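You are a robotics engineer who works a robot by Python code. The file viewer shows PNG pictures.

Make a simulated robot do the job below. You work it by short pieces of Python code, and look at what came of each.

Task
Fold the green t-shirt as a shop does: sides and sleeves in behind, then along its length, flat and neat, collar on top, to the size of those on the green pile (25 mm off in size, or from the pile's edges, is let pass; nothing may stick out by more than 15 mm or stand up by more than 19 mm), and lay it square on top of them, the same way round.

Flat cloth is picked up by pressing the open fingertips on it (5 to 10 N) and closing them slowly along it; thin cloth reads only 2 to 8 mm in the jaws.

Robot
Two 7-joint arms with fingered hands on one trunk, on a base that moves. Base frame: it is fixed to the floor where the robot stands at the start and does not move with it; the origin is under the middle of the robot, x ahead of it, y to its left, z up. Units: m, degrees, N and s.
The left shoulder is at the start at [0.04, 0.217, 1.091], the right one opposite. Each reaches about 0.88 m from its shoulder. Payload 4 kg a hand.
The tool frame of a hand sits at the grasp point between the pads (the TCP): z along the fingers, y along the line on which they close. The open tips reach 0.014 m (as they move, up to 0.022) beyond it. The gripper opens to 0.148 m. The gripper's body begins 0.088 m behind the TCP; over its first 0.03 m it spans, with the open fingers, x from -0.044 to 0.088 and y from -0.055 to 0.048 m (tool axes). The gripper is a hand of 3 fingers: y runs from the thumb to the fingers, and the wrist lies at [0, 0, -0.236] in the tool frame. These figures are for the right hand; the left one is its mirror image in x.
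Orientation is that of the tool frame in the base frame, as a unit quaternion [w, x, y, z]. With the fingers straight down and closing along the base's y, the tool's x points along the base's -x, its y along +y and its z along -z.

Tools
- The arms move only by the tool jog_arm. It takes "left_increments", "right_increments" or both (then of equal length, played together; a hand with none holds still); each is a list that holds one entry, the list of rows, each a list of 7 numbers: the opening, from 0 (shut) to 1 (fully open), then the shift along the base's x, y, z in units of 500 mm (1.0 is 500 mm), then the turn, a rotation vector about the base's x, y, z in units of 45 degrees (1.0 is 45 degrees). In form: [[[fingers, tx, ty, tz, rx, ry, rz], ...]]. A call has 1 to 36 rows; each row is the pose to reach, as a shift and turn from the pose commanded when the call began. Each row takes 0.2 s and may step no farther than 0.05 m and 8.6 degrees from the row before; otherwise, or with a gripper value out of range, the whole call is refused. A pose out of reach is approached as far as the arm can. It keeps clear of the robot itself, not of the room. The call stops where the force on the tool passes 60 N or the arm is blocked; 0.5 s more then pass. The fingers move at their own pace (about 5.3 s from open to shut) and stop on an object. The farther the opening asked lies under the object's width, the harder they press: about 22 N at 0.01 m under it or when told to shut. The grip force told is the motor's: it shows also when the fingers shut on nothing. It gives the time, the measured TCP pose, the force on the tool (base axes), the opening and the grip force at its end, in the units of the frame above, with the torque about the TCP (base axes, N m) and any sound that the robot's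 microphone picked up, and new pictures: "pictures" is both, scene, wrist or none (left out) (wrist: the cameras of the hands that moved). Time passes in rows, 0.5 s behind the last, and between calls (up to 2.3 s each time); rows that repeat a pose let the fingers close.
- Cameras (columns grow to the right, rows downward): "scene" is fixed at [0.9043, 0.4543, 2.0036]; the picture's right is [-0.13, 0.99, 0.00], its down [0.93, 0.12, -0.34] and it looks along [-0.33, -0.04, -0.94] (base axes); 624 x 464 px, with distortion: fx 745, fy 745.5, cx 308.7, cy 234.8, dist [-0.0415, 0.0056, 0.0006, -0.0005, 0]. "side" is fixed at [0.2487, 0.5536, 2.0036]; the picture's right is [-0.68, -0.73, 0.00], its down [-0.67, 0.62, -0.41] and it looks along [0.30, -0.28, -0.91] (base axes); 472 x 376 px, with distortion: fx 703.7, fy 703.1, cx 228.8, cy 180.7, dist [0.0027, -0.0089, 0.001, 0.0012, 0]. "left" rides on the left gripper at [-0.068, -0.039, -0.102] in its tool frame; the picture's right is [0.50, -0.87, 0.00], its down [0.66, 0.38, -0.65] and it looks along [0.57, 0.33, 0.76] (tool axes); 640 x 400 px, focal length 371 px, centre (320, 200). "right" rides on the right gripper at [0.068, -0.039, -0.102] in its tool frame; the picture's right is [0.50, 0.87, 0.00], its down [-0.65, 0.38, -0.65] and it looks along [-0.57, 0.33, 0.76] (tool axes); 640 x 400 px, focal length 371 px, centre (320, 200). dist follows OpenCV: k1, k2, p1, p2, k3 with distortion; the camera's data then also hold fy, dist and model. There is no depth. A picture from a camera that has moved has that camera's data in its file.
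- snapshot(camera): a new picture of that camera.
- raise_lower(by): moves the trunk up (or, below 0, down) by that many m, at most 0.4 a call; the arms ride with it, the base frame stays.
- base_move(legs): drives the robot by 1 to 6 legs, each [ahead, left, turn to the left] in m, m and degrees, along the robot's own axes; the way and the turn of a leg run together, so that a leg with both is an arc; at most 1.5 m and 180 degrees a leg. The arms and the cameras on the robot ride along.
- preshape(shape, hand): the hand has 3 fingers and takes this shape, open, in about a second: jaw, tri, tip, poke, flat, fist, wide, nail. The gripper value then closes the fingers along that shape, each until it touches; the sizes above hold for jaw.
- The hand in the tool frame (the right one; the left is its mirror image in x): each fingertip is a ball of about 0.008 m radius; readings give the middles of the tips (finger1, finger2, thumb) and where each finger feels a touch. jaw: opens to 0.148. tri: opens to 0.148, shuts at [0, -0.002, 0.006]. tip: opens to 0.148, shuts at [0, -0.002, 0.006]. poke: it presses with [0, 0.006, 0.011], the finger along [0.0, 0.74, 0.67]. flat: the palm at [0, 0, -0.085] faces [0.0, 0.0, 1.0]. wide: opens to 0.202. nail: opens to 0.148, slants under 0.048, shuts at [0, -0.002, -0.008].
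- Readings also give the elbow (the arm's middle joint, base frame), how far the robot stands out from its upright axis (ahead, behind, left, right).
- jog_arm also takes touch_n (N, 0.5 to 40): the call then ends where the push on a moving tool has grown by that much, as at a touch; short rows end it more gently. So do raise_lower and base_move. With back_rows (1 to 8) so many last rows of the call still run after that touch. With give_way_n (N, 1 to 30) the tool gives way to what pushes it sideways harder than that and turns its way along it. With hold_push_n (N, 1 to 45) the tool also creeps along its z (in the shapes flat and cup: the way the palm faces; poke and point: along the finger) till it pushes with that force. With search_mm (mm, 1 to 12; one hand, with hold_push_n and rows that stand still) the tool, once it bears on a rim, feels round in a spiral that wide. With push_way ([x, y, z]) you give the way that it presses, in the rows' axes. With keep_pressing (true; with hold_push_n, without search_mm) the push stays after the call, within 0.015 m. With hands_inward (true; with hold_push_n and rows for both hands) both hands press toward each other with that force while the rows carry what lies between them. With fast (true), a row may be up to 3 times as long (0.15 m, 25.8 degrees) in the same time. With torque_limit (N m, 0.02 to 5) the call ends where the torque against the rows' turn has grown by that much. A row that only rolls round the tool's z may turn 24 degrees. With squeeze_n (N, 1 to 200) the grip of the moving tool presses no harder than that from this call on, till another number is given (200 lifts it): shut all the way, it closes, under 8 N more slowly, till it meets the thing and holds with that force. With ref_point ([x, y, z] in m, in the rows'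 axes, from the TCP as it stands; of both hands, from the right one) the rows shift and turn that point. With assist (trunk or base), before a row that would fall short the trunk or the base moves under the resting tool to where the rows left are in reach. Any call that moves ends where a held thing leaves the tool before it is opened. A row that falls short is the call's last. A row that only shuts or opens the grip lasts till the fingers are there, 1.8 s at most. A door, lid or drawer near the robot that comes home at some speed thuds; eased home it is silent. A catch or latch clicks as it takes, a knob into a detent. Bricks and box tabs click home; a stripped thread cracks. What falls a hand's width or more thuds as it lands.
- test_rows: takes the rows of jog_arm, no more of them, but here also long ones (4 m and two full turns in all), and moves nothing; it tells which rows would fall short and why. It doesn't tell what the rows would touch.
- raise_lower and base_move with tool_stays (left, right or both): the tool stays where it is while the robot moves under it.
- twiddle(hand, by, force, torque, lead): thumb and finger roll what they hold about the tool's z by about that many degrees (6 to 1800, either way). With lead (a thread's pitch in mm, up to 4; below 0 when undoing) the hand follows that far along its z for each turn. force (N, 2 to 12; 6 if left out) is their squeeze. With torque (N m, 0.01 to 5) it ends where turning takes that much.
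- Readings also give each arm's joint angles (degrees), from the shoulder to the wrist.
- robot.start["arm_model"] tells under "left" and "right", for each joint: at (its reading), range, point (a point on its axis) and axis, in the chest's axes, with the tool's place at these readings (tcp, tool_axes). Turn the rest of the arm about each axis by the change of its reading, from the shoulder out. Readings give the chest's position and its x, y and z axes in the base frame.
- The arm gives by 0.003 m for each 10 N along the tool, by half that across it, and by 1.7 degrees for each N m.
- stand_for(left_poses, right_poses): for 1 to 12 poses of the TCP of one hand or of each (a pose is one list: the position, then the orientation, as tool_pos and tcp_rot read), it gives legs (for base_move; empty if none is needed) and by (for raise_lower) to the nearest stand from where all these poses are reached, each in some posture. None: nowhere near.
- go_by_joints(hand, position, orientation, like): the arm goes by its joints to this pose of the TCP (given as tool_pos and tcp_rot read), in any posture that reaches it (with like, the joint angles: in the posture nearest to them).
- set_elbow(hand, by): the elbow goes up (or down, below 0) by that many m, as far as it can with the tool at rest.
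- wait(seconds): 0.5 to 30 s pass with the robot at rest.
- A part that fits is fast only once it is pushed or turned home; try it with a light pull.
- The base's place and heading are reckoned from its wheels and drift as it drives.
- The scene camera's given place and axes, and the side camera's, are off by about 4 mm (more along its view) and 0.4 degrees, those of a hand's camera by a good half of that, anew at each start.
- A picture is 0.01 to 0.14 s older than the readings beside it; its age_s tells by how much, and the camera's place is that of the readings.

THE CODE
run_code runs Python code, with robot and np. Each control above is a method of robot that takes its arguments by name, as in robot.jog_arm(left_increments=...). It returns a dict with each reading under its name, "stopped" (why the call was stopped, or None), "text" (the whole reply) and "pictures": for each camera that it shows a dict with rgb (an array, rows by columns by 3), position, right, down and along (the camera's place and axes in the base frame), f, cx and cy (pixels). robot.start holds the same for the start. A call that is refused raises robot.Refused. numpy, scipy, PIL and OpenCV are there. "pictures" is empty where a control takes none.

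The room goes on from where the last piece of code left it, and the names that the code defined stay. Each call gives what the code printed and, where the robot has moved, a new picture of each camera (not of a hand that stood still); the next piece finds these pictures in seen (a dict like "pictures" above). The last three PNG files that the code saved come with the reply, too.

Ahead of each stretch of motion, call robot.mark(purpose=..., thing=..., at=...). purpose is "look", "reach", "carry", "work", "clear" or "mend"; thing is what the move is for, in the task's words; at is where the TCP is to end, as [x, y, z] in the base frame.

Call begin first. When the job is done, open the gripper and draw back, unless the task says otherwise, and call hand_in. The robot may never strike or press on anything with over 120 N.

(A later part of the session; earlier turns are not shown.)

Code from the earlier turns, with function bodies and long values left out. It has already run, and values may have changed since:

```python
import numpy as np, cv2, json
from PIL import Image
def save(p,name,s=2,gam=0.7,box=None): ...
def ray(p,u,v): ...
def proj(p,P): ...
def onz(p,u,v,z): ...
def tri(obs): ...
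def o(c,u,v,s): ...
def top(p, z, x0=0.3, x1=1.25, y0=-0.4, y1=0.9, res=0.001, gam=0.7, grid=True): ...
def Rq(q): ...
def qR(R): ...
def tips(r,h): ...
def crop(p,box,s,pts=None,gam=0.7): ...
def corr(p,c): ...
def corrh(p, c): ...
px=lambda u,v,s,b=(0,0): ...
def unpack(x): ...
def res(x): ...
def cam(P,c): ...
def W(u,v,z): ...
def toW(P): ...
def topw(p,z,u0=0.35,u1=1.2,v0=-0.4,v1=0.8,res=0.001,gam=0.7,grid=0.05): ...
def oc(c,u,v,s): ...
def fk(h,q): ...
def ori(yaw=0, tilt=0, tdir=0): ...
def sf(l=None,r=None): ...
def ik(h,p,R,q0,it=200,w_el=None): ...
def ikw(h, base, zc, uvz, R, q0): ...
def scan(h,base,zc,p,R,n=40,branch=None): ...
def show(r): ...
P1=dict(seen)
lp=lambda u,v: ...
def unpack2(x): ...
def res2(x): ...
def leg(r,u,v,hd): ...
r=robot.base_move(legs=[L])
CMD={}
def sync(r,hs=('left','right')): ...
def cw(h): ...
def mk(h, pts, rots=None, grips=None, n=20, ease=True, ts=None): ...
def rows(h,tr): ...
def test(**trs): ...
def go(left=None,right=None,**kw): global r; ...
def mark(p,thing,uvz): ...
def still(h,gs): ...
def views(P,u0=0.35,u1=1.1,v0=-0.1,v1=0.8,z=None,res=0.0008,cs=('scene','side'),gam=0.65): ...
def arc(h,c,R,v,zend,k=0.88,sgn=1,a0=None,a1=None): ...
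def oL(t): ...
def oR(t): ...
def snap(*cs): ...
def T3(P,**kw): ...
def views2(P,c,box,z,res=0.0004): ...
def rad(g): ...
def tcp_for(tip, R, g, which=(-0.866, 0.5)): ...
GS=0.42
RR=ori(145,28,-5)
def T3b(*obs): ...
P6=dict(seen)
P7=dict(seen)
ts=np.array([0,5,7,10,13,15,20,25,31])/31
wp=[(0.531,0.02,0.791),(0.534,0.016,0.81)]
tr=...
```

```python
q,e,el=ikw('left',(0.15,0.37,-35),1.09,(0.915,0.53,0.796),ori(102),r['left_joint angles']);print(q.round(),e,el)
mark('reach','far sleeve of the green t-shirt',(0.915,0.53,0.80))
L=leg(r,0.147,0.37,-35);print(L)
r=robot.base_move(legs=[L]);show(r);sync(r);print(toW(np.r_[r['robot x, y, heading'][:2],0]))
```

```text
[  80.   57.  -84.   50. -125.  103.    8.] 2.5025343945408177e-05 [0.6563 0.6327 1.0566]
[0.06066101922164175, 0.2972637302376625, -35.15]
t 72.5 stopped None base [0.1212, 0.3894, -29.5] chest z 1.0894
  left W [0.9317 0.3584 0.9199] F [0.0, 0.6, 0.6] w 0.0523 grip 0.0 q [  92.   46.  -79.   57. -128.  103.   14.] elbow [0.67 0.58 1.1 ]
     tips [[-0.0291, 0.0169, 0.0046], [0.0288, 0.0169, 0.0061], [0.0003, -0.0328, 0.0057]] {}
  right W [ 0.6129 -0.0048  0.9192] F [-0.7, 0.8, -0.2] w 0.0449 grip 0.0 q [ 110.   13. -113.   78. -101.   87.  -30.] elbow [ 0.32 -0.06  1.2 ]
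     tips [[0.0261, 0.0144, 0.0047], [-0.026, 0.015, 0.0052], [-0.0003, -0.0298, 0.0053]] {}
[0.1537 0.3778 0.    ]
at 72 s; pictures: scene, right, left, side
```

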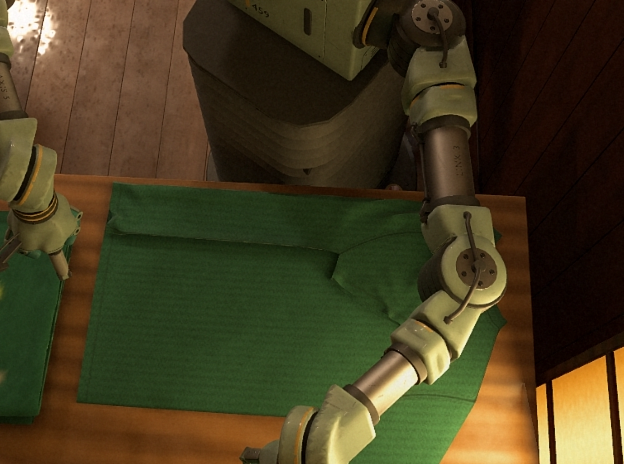

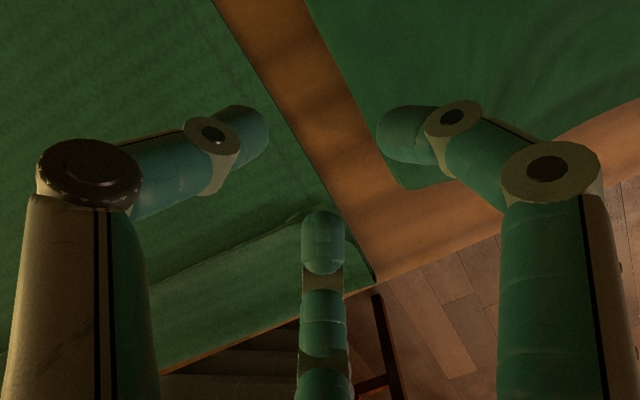

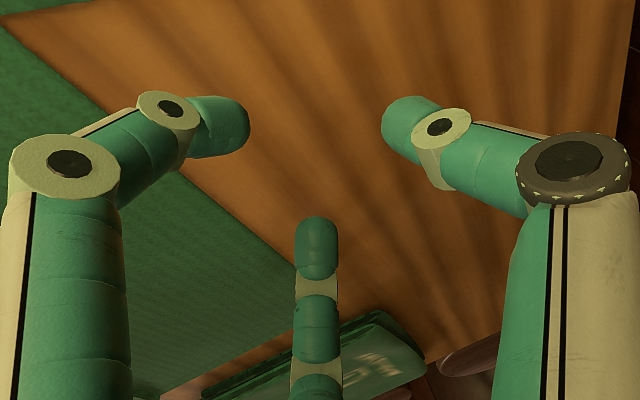

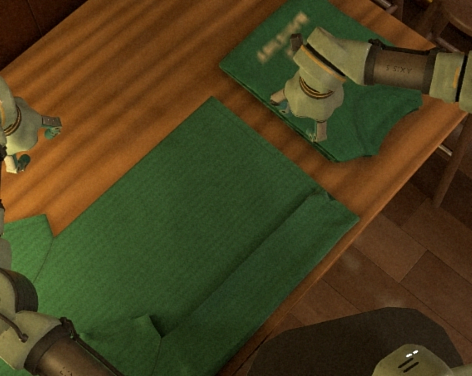

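```python
P8=dict(seen)
print('armpit',toW(onz(cam(P8,'left'),0,22,0.784)),'slv',toW(onz(cam(P8,'left'),58,7,0.784)),'edge',toW(onz(cam(P8,'left'),290,262,0.784)))
print('crease end',toW(onz(cam(P8,'right'),376,282,0.787)),'hem',toW(onz(cam(P8,'right'),211,0,0.784)),'table edge',toW(onz(cam(P8,'right'),499,234,0.782)),toW(onz(cam(P8,'right'),165,373,0.782)))
G1=0.27
tl=mk('left',[(0.912,0.49,0.87),(0.912,0.53,0.825)],[ori(102),ori(102)],[G1,G1],n=12)
test(left=tl)
go(tl,None)
```

```text
armpit [0.8232 0.4343 0.784 ] slv [0.851  0.4246 0.784 ] edge [0.8193 0.1452 0.784 ]
crease end [0.4318 0.0346 0.787 ] hem [0.6864 0.0253 0.784 ] table edge [ 0.4234 -0.0796  0.782 ] [0.423  0.2922 0.782 ]
every row is in reach
left fingertips at the last pose, as now bent (base frame): [[0.839, 0.628, 0.82], [0.855, 0.573, 0.819], [0.895, 0.615, 0.819]]
t 75.5 stopped None base [0.1212, 0.3894, -29.5] chest z 1.0894
  left W [0.9122 0.53   0.8248] F [-0.3, -0.2, 0.5] w 0.0398 grip 0.0 q [  85.   57.  -86.   54. -126.  107.    9.] elbow [0.65 0.65 1.07]
     tips [[-0.024, 0.0138, 0.0046], [0.0241, 0.0141, 0.0058], [0.0002, -0.0283, 0.0058]] {}
  right W [ 0.6132 -0.0047  0.9192] F [-0.8, 0.8, 0.0] w 0.0449 grip 0.0 q [ 110.   13. -113.   78. -101.   87.  -30.] elbow [ 0.32 -0.06  1.2 ]
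     tips [[0.0261, 0.0144, 0.0047], [-0.026, 0.015, 0.0052], [-0.0003, -0.0298, 0.0053]] {}
at 75 s; pictures: scene, left, side
```

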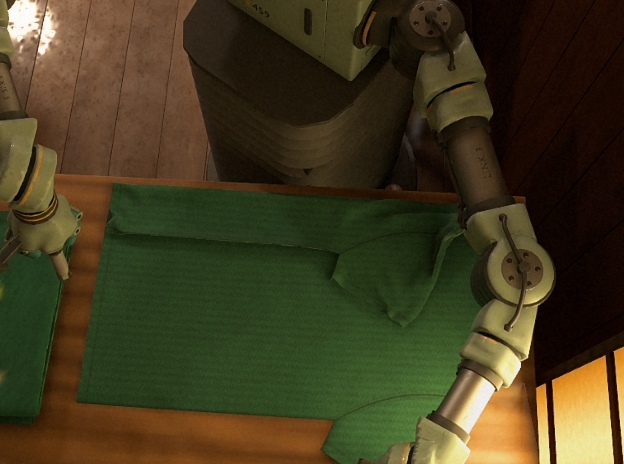

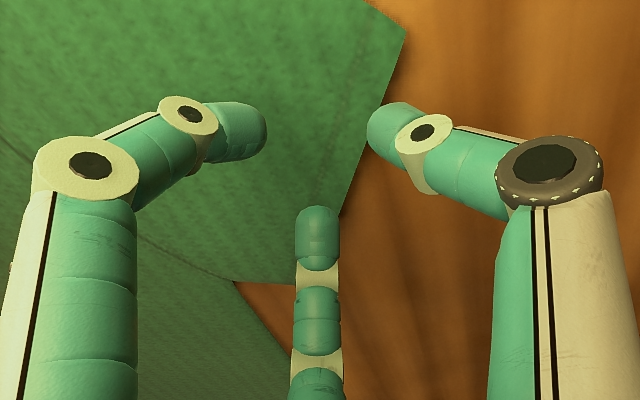

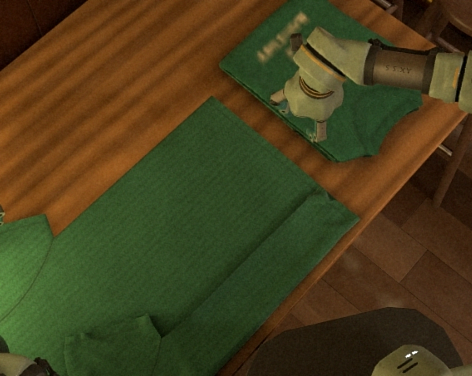

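```python
P9=dict(seen)
print('tip',toW(onz(cam(P9,'left'),407,33,0.785)),'armpit',toW(onz(cam(P9,'left'),233,281,0.785)),'cuff',toW(onz(cam(P9,'left'),339,217,0.785)),'top',toW(onz(cam(P9,'left'),362,0,0.785)))
print('fixed cams: armpit',toW(onz(cam(P9,'side'),54,235,0.785)),toW(onz(cam(P9,'scene'),334,419.5,0.785)))
views(P9,0.38,0.9,z=0.788,cs=('scene',),gam=0.55)
Image.fromarray(crop(P9['scene'],(320,180,520,340),6,gam=0.55)).save('a.png')
```

```text
tip [0.9537 0.5528 0.785 ] armpit [0.8249 0.4373 0.785 ] cuff [0.9041 0.4705 0.785 ] top [0.9405 0.5686 0.785 ]
fixed cams: armpit [0.8212 0.4224 0.785 ] [0.8179 0.4249 0.785 ]
at 75 s; pictures: top_scene.png, a.png
```

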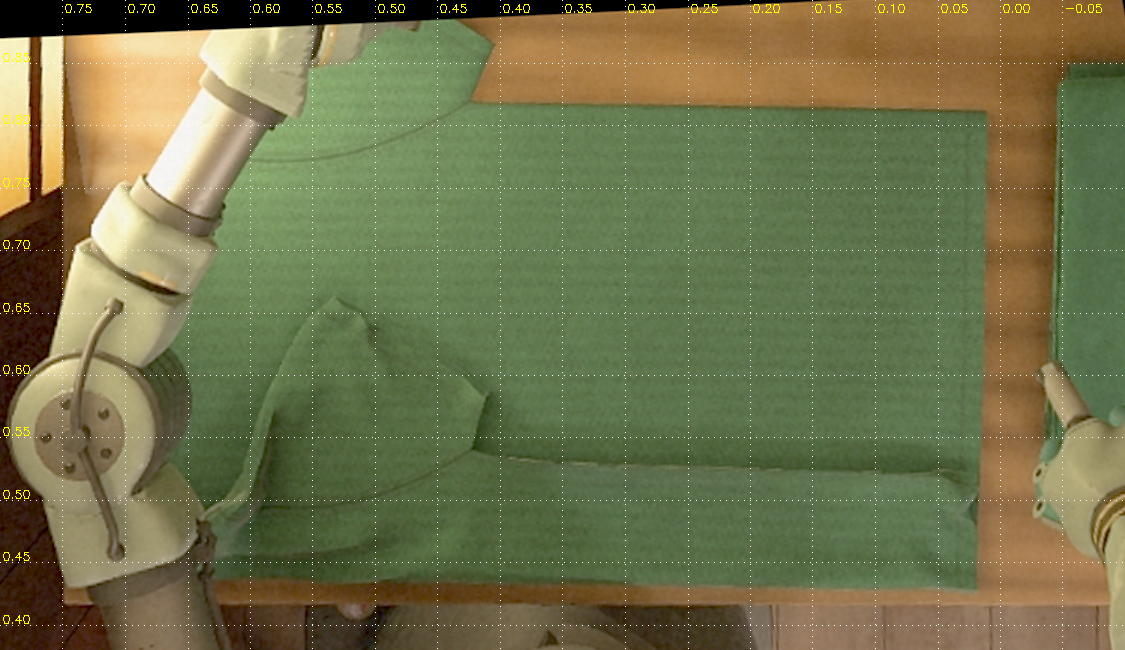

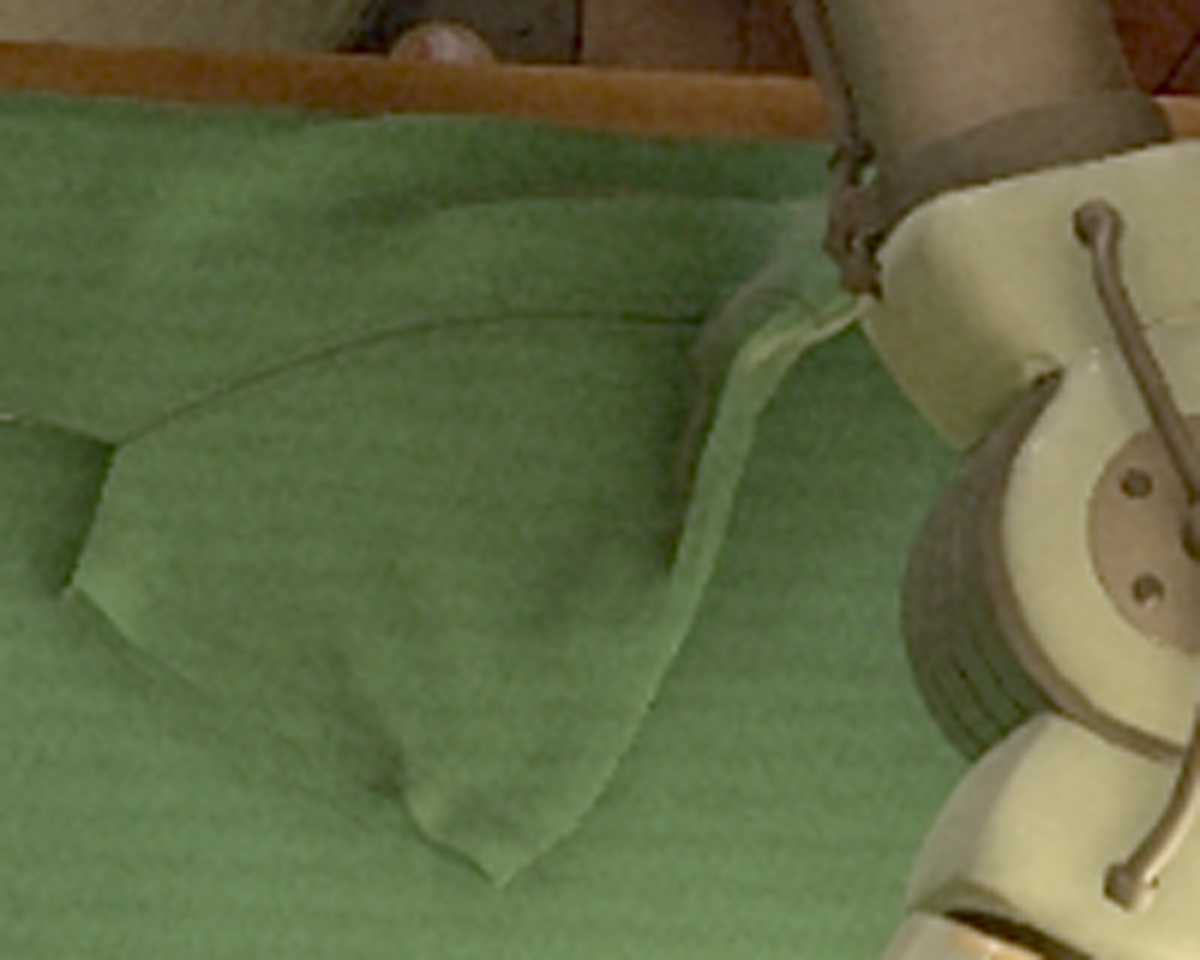

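```python
OFF=np.array([-0.006,-0.012,0])
A2=np.array([0.9185,0.5453])+OFF[:2]
go(mk('left',[(*A2,0.806),(*A2,0.792)],n=8,ease=False,ts=np.array([0,.45,1])),None,touch_n=3.5)
def pinch_rows(h,g0,shift,npress=4,n=10):
    p=cw(h);R=CMD[h][1];out=[(p,R,g0)]*npress
    for i in range(1,n+1): out.append((p+np.r_[shift,0]*i/n,R,g0*(1-i/n)))
    return out+[out[-1]]*2
mark('work','pinch the far sleeve of the green t-shirt',(*A2,0.795))
go(pinch_rows('left',G1,-0.007*np.array([0.978,0.207])),None,hold_push_n=7)
```

```text
t 78.0 stopped stopped in row 8 (left hand): the force on the tool changed by as much as was asked; the commanded pose now lies on the row's line, as far along as the tool got base [0.1212, 0.3894, -29.5] chest z 1.0893
  left W [0.9187 0.5453 0.7966] F [0.2, 0.1, 1.7] w 0.0394 grip 0.0 q [  82.   56.  -85.   50. -124.  103.    7.] elbow [0.65 0.65 1.06]
     tips [[-0.0239, 0.0135, 0.0059], [0.0241, 0.0141, 0.0058], [0.0002, -0.0283, 0.0058]] {}
  right W [ 0.6133 -0.0044  0.9189] F [-0.6, 0.6, 0.1] w 0.0449 grip 0.0 q [ 110.   13. -113.   78. -101.   87.  -30.] elbow [ 0.32 -0.06  1.2 ]
     tips [[0.0261, 0.0144, 0.0047], [-0.026, 0.015, 0.0052], [-0.0003, -0.0298, 0.0053]] {}
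t 83.7 stopped None base [0.1212, 0.3894, -29.5] chest z 1.0894
  left W [0.9123 0.5444 0.793 ] F [2.7, 0.4, 6.7] w 0.0156 grip 21.7 q [  81.   58.  -84.   53. -124.  102.   10.] elbow [0.65 0.66 1.06]
     tips [[-0.0081, 0.0037, 0.0024], [0.0079, 0.0042, 0.0022], [-0.0003, -0.0099, 0.0031]] {}
  right W [ 0.613  -0.0046  0.9193] F [-0.4, 0.2, 0.0] w 0.0449 grip 0.2 q [ 110.   13. -113.   78. -101.   87.  -30.] elbow [ 0.32 -0.06  1.2 ]
     tips [[0.0261, 0.0144, 0.0047], [-0.026, 0.015, 0.0052], [-0.0003, -0.0298, 0.0053]] {}
at 84 s; pictures: scene, left, side
```

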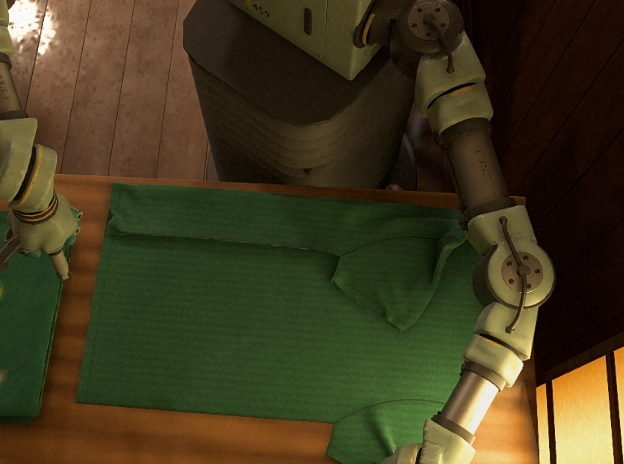

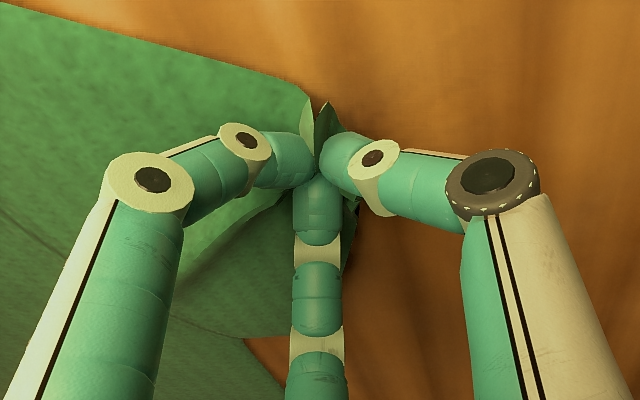

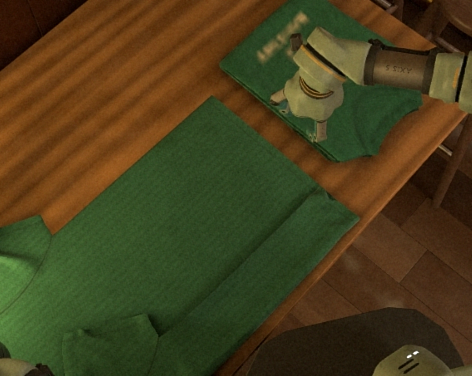

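```python
tl=mk('left',[(0.904,0.533,0.812),(0.885,0.533,0.85)],[ori(102,6,0),ori(102,30,0)],n=9,ts=np.array([0,0.4,1]))
test(left=tl)
mark('work','lift the far sleeve of the green t-shirt',tl[-1][0])
go(tl,None)
mark('reach','far hem corner of the green t-shirt',(0.79,0.035,0.80))
L=leg(r,0.156-OFF[0],0.22-OFF[1],0);print(L)
r=robot.base_move(legs=[L],tool_stays='left');show(r);sync(r);print(toW(np.r_[r['robot x, y, heading'][:2],0]))
```

```text
every row is in reach
left fingertips at the last pose, as now bent (base frame): [[0.836, 0.625, 0.843], [0.84, 0.609, 0.844], [0.85, 0.621, 0.849]]
t 86.0 stopped None base [0.1212, 0.3894, -29.5] chest z 1.0894
  left W [0.8899 0.5444 0.8473] F [0.6, 0.6, -0.3] w 0.0152 grip 21.8 q [  76.   77.  -79.  100. -145.   86.   49.] elbow [0.59 0.76 1.07]
     tips [[-0.0081, 0.0037, 0.0024], [0.0079, 0.0042, 0.0022], [-0.0003, -0.0099, 0.0031]] {}
  right W [ 0.6131 -0.0046  0.9193] F [-0.4, 0.2, -0.1] w 0.0449 grip 0.1 q [ 110.   13. -113.   78. -101.   87.  -30.] elbow [ 0.32 -0.06  1.2 ]
     tips [[0.0261, 0.0144, 0.0047], [-0.026, 0.015, 0.0052], [-0.0003, -0.0298, 0.0053]] {}
[0.05175339492667801, -0.1388750711650778, 34.35]
t 91.3 stopped None base [0.1428, 0.2399, 4.8] chest z 1.0893
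  left W [0.8918 0.5369 0.8467] F [0.0, 0.5, 1.0] w 0.0152 grip 22.8 q [  81.   37.  -78.   65. -136.   78.   20.] elbow [0.51 0.64 1.05]
     tips [[-0.0081, 0.0037, 0.0024], [0.0079, 0.0042, 0.0022], [-0.0003, -0.0099, 0.0031]] {}
  right W [0.7586 0.1687 0.9191] F [-0.8, 0.7, 0.1] w 0.0449 grip 0.0 q [ 110.   13. -113.   78. -101.   87.  -30.] elbow [ 0.54 -0.05  1.2 ]
     tips [[0.0261, 0.0144, 0.0047], [-0.026, 0.015, 0.0052], [-0.0003, -0.0298, 0.0053]] {}
[0.1626 0.227  0.    ]
at 91 s; pictures: scene, right, left, side
```

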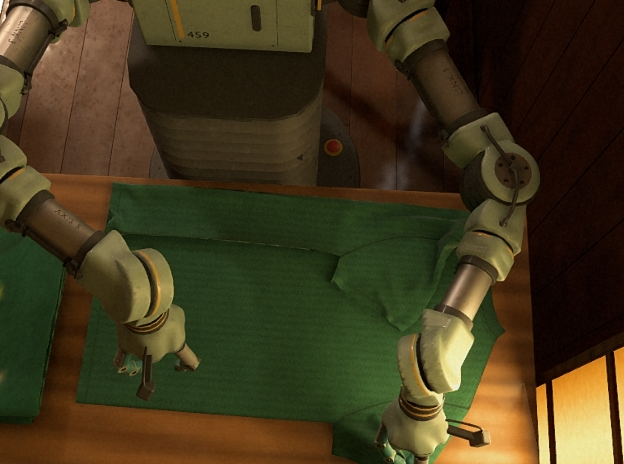

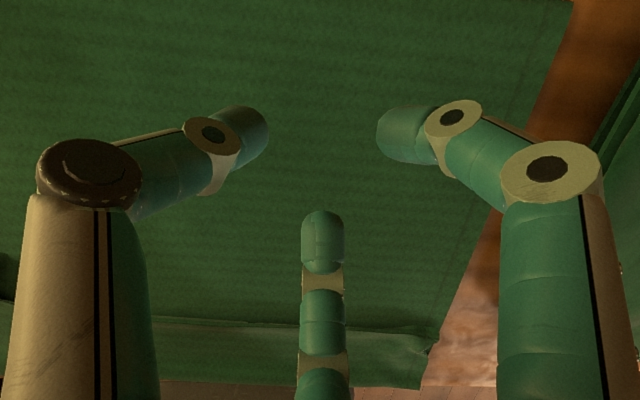

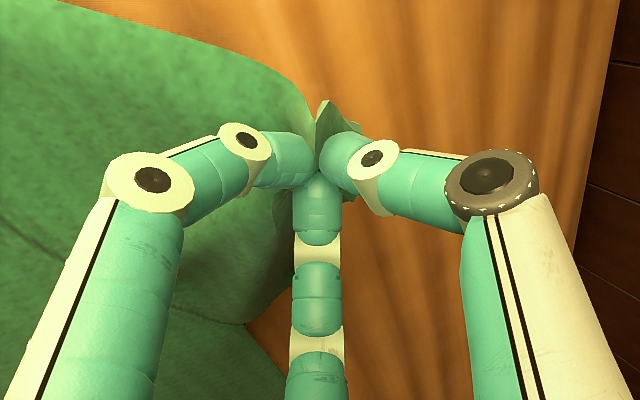

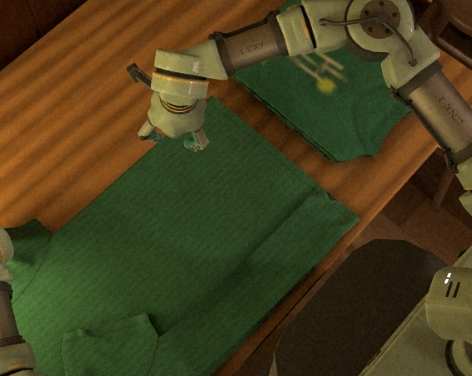

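```python
P10=dict(seen)
print('hem corner',toW(onz(cam(P10,'right'),574,4,0.785)),'crease end',toW(onz(cam(P10,'right'),420,389,0.787)),'fixed',toW(onz(cam(P10,'scene'),77.5,402,0.785)))
tr=mk('right',[(0.782,0.06,0.87),(0.787,0.036,0.825)],[ori(165),ori(165)],[G1,G1],n=11)
test(right=tr)
go(None,tr)
```

```text
hem corner [0.8196 0.0163 0.785 ] crease end [0.4242 0.0212 0.787 ] fixed [0.8111 0.0127 0.785 ]
every row is in reach
right fingertips at the last pose, as now bent (base frame): [[0.808, 0.096, 0.82], [0.757, 0.105, 0.819], [0.791, 0.144, 0.819]]
t 94.7 stopped None base [0.1428, 0.24, 4.8] chest z 1.0893
  left W [0.8917 0.5369 0.8466] F [-0.1, 0.4, 0.8] w 0.0152 grip 22.2 q [  81.   37.  -78.   65. -136.   78.   20.] elbow [0.51 0.64 1.05]
     tips [[-0.0081, 0.0037, 0.0024], [0.0079, 0.0042, 0.0022], [-0.0003, -0.0099, 0.0031]] {}
  right W [0.7932 0.0476 0.8247] F [-0.3, 0.5, 0.7] w 0.039 grip 0.0 q [  99.   20. -117.   60.  -96.   88.  -65.] elbow [ 0.55 -0.09  1.13]
     tips [[0.0239, 0.0139, 0.0052], [-0.0235, 0.0138, 0.0058], [0.0004, -0.0274, 0.0058]] {}
at 95 s; pictures: scene, right, side
```

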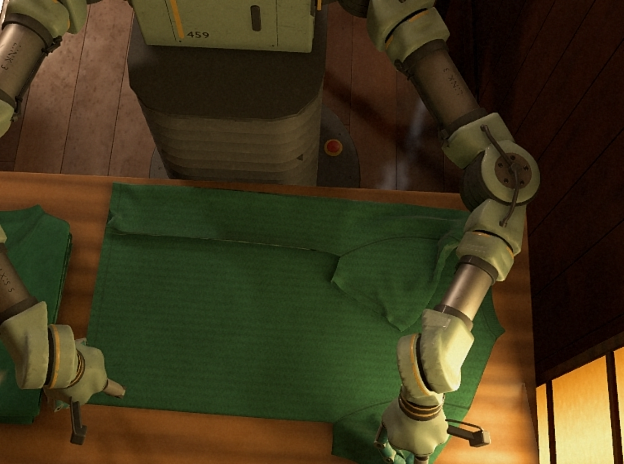

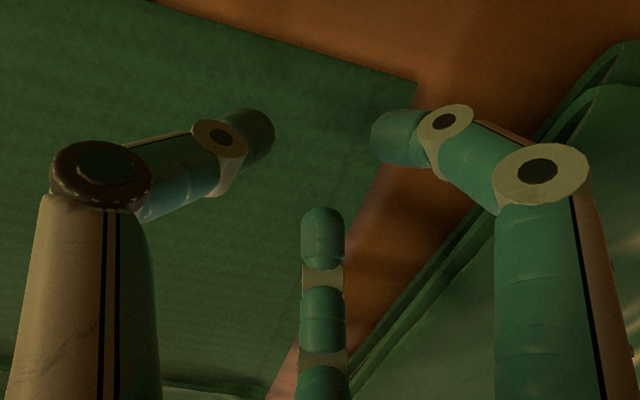

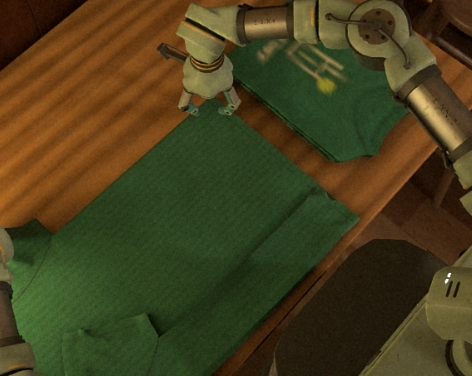

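```python
P11=dict(seen)
C=toW(onz(cam(P11,'right'),417,82,0.785));print(C)
old=OFF.copy();OFF=np.array([0.811,0.0125,0])-np.r_[C[:2],0];print(OFF)
B2=np.array([0.811-0.025,0.0125+0.025])
go(None,mk('right',[(*B2,0.806),(*B2,0.792)],n=8,ease=False,ts=np.array([0,.45,1])),touch_n=3.5)
mark('work','pinch the far hem corner of the green t-shirt',(*B2,0.795))
go(None,pinch_rows('right',G1,np.array([-0.007,0.007])),hold_push_n=7)
PP=snap('scene','side');views(PP,0.38,0.95,z=0.786,gam=0.55)
```

```text
[0.8218 0.0169 0.785 ]
[-0.0108 -0.0044  0.    ]
t 97.1 stopped stopped in row 8 (right hand): the force on the tool changed by as much as was asked; the commanded pose now lies on the row's line, as far along as the tool got base [0.1428, 0.24, 4.8] chest z 1.0893
  left W [0.8917 0.5366 0.8465] F [-0.2, 0.4, 0.8] w 0.0152 grip 22.4 q [  81.   37.  -78.   65. -136.   78.   20.] elbow [0.51 0.64 1.05]
     tips [[-0.0081, 0.0037, 0.0024], [0.0079, 0.0042, 0.0022], [-0.0003, -0.0099, 0.0031]] {}
  right W [0.7963 0.0427 0.7969] F [-0.2, -0.5, 2.3] w 0.0402 grip 0.1 q [  96.   19. -117.   58.  -96.   86.  -66.] elbow [ 0.55 -0.08  1.11]
     tips [[0.0239, 0.0139, 0.0052], [-0.0235, 0.0138, 0.0058], [0.0004, -0.0274, 0.0058]] {}
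t 101.8 stopped None base [0.1428, 0.2399, 4.8] chest z 1.0894
  left W [0.8915 0.5368 0.8467] F [-0.3, 0.4, 0.4] w 0.0152 grip 22.1 q [  81.   36.  -78.   65. -136.   78.   20.] elbow [0.51 0.64 1.05]
     tips [[-0.0081, 0.0037, 0.0024], [0.0079, 0.0042, 0.0022], [-0.0003, -0.0099, 0.0031]] {}
  right W [0.7909 0.0482 0.7934] F [1.8, -1.0, 6.6] w 0.0179 grip 21.6 q [  96.   20. -117.   60.  -97.   84.  -63.] elbow [ 0.55 -0.09  1.11]
     tips [[0.0076, 0.0048, 0.0019], [-0.0084, 0.005, 0.0018], [0.0, -0.0112, 0.0028]] {}
at 102 s; pictures: scene, right, side, top_scene.png, top_side.png
```

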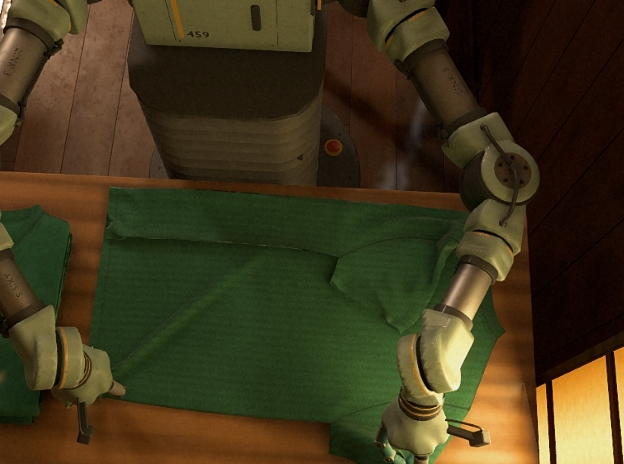

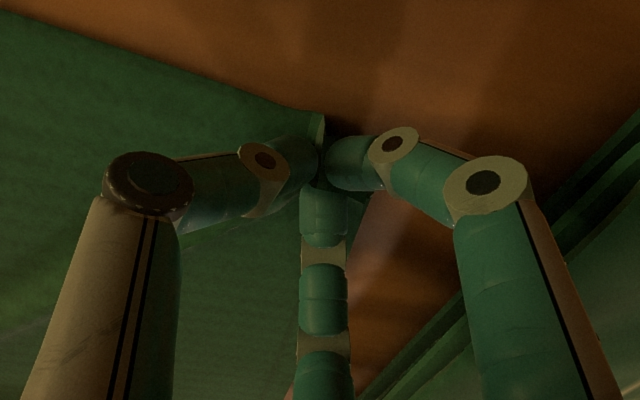

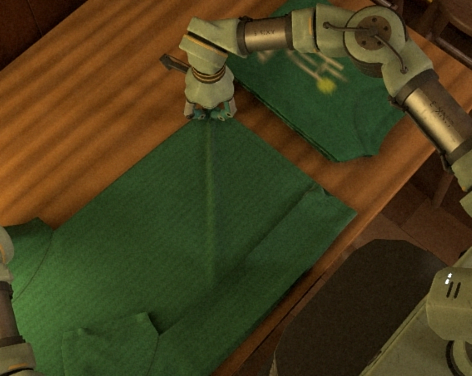

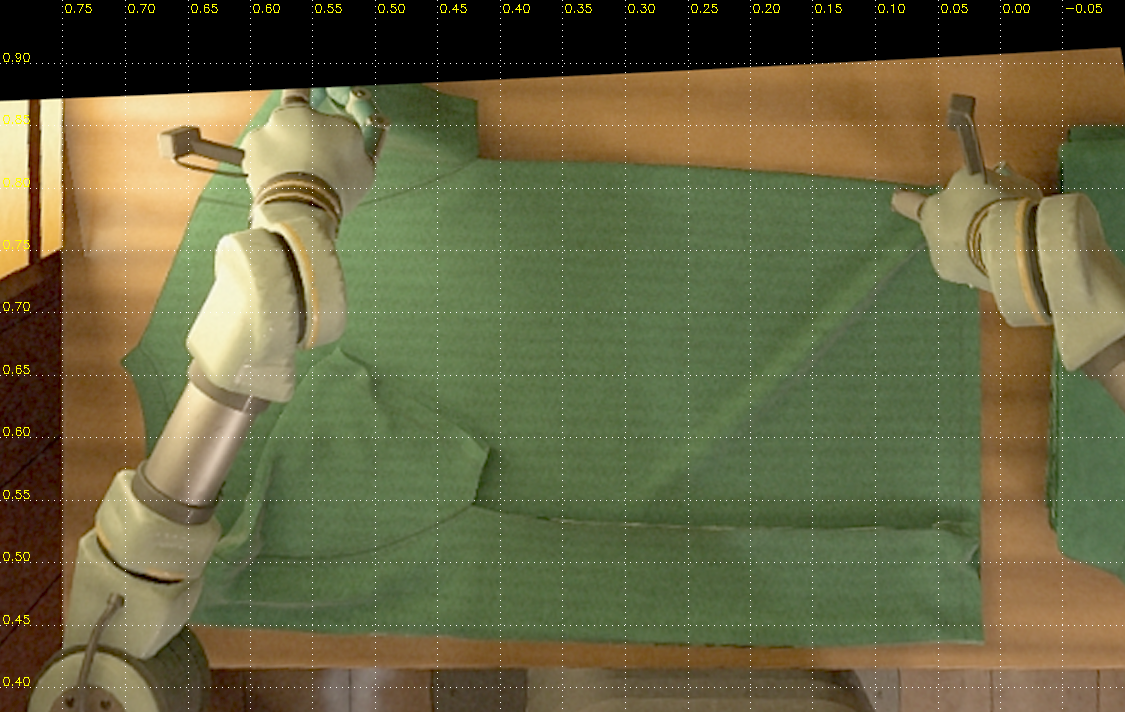

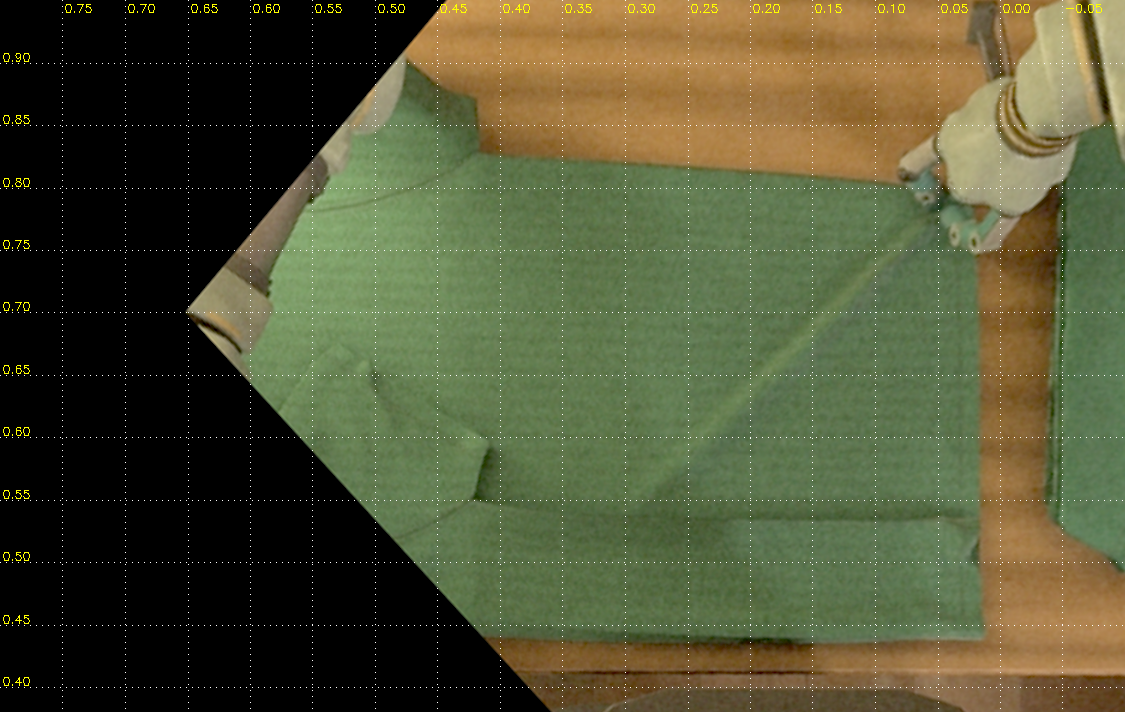

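```python
tl=mk('left',[(0.873,0.533,0.868),(0.85,0.533,0.905)],[ori(102,37,0),ori(102,48,0)],n=10,ts=np.array([0,0.4,1]))
tr=mk('right',[(0.778,0.044,0.812),(0.762,0.044,0.835)],[ori(165,8,0),ori(165,38,0)],n=10,ts=np.array([0,0.4,1]))
for h,p,R in(('left',(0.85,0.533,0.905),ori(102,48,0)),('right',(0.762,0.044,0.835),ori(165,38,0))):
    for b in((0.152,0.222,0),(0.04,0.14,0)):
        q,e,el=ikw(h,b,1.09,p,R,r[h+'_joint angles']);print(h,b,q.round(),round(e,4),el)
for h,p,R in(('left',(0.555,0.533,0.83),ori(102,65,0)),('right',(0.67,0.044,0.835),ori(165,60,0))):
    q,e,el=ikw(h,(0.04,0.14,0),1.09,p,R,r[h+'_joint angles']);print(h,q.round(),round(e,4),el)
test(left=tl,right=tr)
mark('work','fold the far side and sleeve of the green t-shirt in',(0.555,0.533,0.83))
go(tl,tr)
L=leg(r,0.04-OFF[0],0.14-OFF[1],0);print(L)
r=robot.base_move(legs=[L],tool_stays='both');show(r);sync(r)
```

```text
left (0.152, 0.222, 0) [  77.   50.  -75.   93. -153.   72.   42.] 0.0 [0.4493 0.6964 1.041 ]
left (0.04, 0.14, 0) [  80.   35.  -68.   45. -130.   56.    7.] 0.0001 [0.396  0.5409 1.0467]
right (0.152, 0.222, 0) [ 102.   35. -121.  109. -150.   68.   -1.] 0.0 [ 0.5065 -0.1825  1.1415]
right (0.04, 0.14, 0) [  97.   15. -118.   74. -131.   59.  -15.] 0.0 [ 0.4414 -0.149   1.121 ]
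left [  -2.   30.   18.  125. -164.   72.   -5.] 0.0151 [0.0922 0.5725 0.7964]
right [ 112.    4. -147.  105. -164.   68.   44.] 0.0372 [ 0.4303 -0.0843  1.208 ]
every row is in reach
left fingertips at the last pose, as now bent (base frame): [[0.809, 0.615, 0.899], [0.812, 0.6, 0.902], [0.82, 0.611, 0.91]]
right fingertips at the last pose, as now bent (base frame): [[0.771, 0.108, 0.833], [0.758, 0.111, 0.824], [0.767, 0.125, 0.83]]
t 104.4 stopped None base [0.1428, 0.24, 4.8] chest z 1.0894
  left W [0.8604 0.5369 0.9046] F [-0.5, 0.1, 0.3] w 0.0152 grip 21.9 q [  77.   49.  -75.   94. -153.   73.   42.] elbow [0.46 0.7  1.04]
     tips [[-0.0081, 0.0037, 0.0024], [0.0079, 0.0042, 0.0022], [-0.0003, -0.0099, 0.0031]] {}
  right W [0.7703 0.0491 0.831 ] F [-3.8, 0.1, 0.3] w 0.0175 grip 22.2 q [ 102.   35. -120.  109. -150.   69.   -2.] elbow [ 0.51 -0.18  1.14]
     tips [[0.0084, 0.0044, 0.0016], [-0.0084, 0.005, 0.0018], [0.0, -0.0112, 0.0028]] {}
[-0.11176880570898372, -0.08271633605359002, 0.04999999999999982]
t 108.0 stopped None base [0.0331, 0.1431, 4.8] chest z 1.0893
  left W [0.8603 0.5333 0.9042] F [-0.8, 0.4, 0.7] w 0.0152 grip 21.9 q [  81.   35.  -69.   46. -130.   56.    9.] elbow [0.4  0.54 1.05]
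     tips [[-0.0081, 0.0037, 0.0024], [0.0079, 0.0042, 0.0022], [-0.0003, -0.0099, 0.0031]] {}
  right W [0.7681 0.046  0.8305] F [-3.7, 0.5, 0.6] w 0.0175 grip 22.0 q [  95.   17. -114.   75. -135.   62.  -17.] elbow [ 0.44 -0.15  1.11]
     tips [[0.0084, 0.0044, 0.0016], [-0.0084, 0.005, 0.0018], [0.0, -0.0112, 0.0028]] {}
at 108 s; pictures: scene, right, left, side
```

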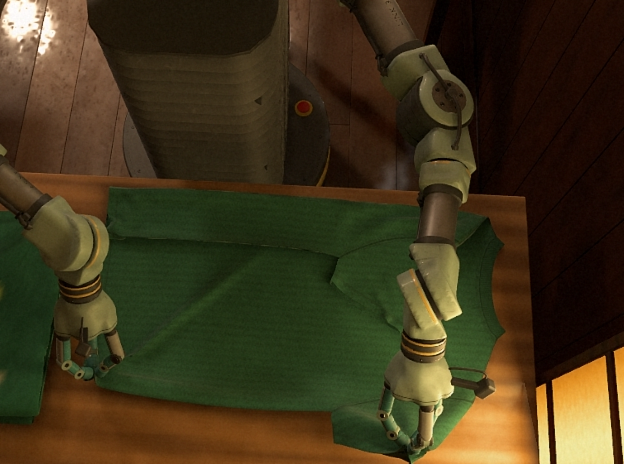

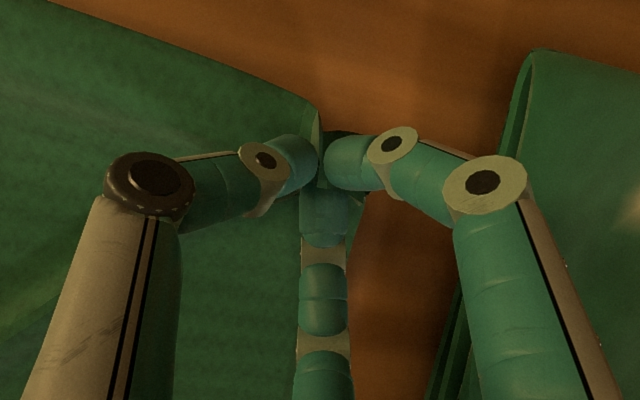

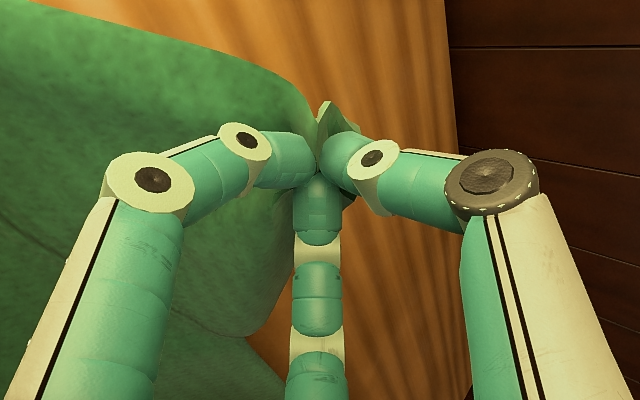

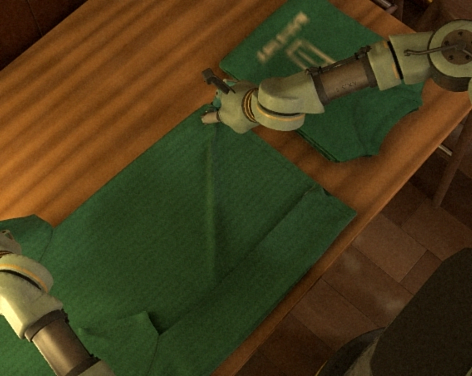

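```python
def farfold(tL,tR,uL=0.575,uR=0.675,zL=0.835,zR=0.835,n=24):
    pl=[(0.80,0.531,0.94),(0.73,0.531,0.958),(0.66,0.531,0.94),(0.605,0.531,0.895),(uL,0.531,zL)]
    pr=[(0.743,0.043,0.845),(0.72,0.043,0.853),(0.70,0.043,0.851),(0.685,0.043,0.844),(uR,0.043,zR)]
    ts=np.linspace(0,1,6)
    return (mk('left',pl,[ori(102,t,0) for t in np.linspace(48,tL,6)[1:]],n=n,ts=ts),mk('right',pr,[ori(165,t,0) for t in np.linspace(38,tR,6)[1:]],n=n,ts=ts))
for tL,tR in((65,60),(55,50),(48,42)):
    tl,tr=farfold(tL,tR);print(tL,tR);test(left=tl,right=tr)
for zc in(1.0,1.09):
  for h,p,R in(('left',(0.575,0.533,0.83),ori(102,60,0)),('right',(0.675,0.044,0.835),ori(165,55,0))):
    o_=scan(h,(0.035,0.135,0),zc,p,R,20,'neg')
    if len(o_):
        o_=o_[np.argsort(o_[:,9])];print(zc,h,len(o_),'\n   ',o_[0].round(2),'\n   ',o_[-1].round(2))
    else: print(zc,h,'none')
```

```text
65 60
left hand would fall short: row 17, 18, 19, 20, 21, 22, 23, 24 (row 17: joint 5 at its end (1 is at the shoulder); short by 0.015 m and 1.0 degrees; another posture of the arm reaches the last pose; with assist the robot looks for a place from which the rows are in reach)
right hand would fall short: row 17, 18, 19, 20, 21, 22, 23, 24 (row 17: joint 3, 5 at its end (1 is at the shoulder); short by 0.005 m and 1.0 degrees; another posture of the arm reaches the last pose; with assist the robot looks for a place from which the rows are in reach)
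left fingertips at the last pose, as now bent (base frame): [[0.536, 0.589, 0.83], [0.538, 0.573, 0.833], [0.543, 0.585, 0.843]]
right fingertips at the last pose, as now bent (base frame): [[0.685, 0.099, 0.84], [0.677, 0.101, 0.826], [0.682, 0.115, 0.836]]
55 50
left hand would fall short: row 21, 22, 23, 24 (row 21: joint 5 at its end (1 is at the shoulder); short by 0.009 m and 0.0 degrees; another posture of the arm reaches the last pose; with assist the robot looks for a place from which the rows are in reach)
left fingertips at the last pose, as now bent (base frame): [[0.535, 0.589, 0.83], [0.538, 0.573, 0.833], [0.545, 0.585, 0.842]]
right fingertips at the last pose, as now bent (base frame): [[0.686, 0.099, 0.839], [0.675, 0.101, 0.827], [0.683, 0.115, 0.836]]
48 42
every row is in reach
left fingertips at the last pose, as now bent (base frame): [[0.534, 0.589, 0.83], [0.537, 0.573, 0.833], [0.545, 0.585, 0.841]]
right fingertips at the last pose, as now bent (base frame): [[0.686, 0.099, 0.838], [0.674, 0.101, 0.828], [0.683, 0.115, 0.835]]
1.0 left 20 
    [  17.13   67.62  -12.53  127.06 -164.     72.38   37.07    0.15    0.69    0.87] 
    [  21.21   72.33  -20.4   127.06 -164.     68.01   44.36    0.15    0.7     0.9 ]
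1.0 right 18 
    [ 109.12   21.46 -122.68  109.94 -164.     78.82   12.87    0.41   -0.19    1.1 ] 
    [ 113.18   18.69 -128.76  109.97 -161.79   74.19   19.73    0.41   -0.18    1.12]
1.09 left none
1.09 right none
at 108 s; pictures: scene, side
```

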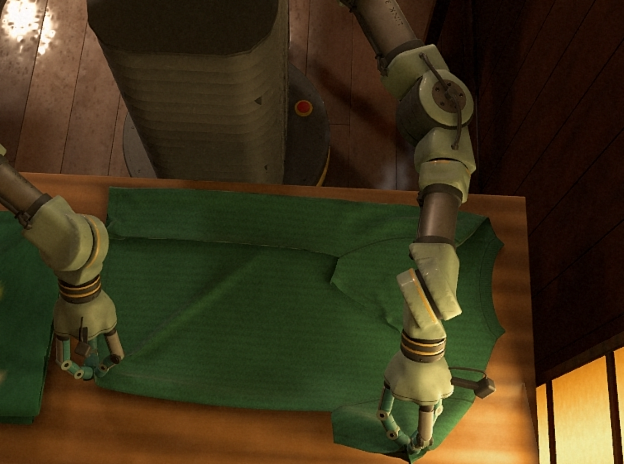

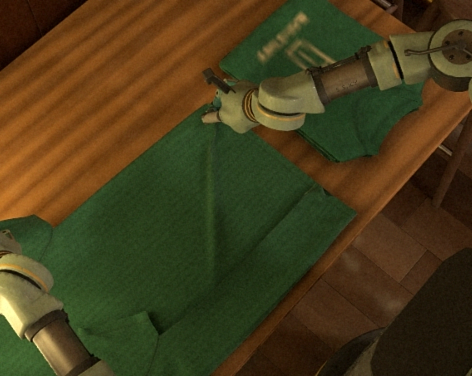

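```python
tl,tr=farfold(48,50,uL=0.598,uR=0.672,zL=0.83,zR=0.83)
tl=mk('left',[(0.80,0.531,0.938),(0.735,0.531,0.953),(0.67,0.531,0.933),(0.622,0.531,0.888),(0.598,0.531,0.83)],n=24,ts=np.linspace(0,1,6))
test(left=tl,right=tr)
go(tl,tr)
PP=snap('scene','side');views(PP,0.38,0.85,z=0.788,gam=0.55)
```

```text
every row is in reach
left fingertips at the last pose, as now bent (base frame): [[0.557, 0.591, 0.825], [0.56, 0.575, 0.828], [0.568, 0.587, 0.836]]
right fingertips at the last pose, as now bent (base frame): [[0.683, 0.099, 0.834], [0.672, 0.101, 0.822], [0.68, 0.115, 0.831]]
t 113.9 stopped None base [0.0332, 0.1432, 4.8] chest z 1.0896
  left W [0.6075 0.5344 0.8307] F [-0.2, 0.6, 1.3] w 0.0152 grip 22.2 q [  59.   73.  -72.  117. -160.   61.   55.] elbow [0.21 0.7  1.03]
     tips [[-0.0081, 0.0037, 0.0024], [0.0079, 0.0042, 0.0022], [-0.0003, -0.0099, 0.0031]] {}
  right W [0.6822 0.047  0.8304] F [-4.4, 0.5, 1.1] w 0.0175 grip 21.9 q [ 108.   14. -138.  106. -164.   67.   31.] elbow [ 0.43 -0.15  1.18]
     tips [[0.0084, 0.0044, 0.0016], [-0.0084, 0.005, 0.0018], [0.0, -0.0112, 0.0028]] {}
at 114 s; pictures: scene, right, left, side, top_scene.png, top_side.png
```

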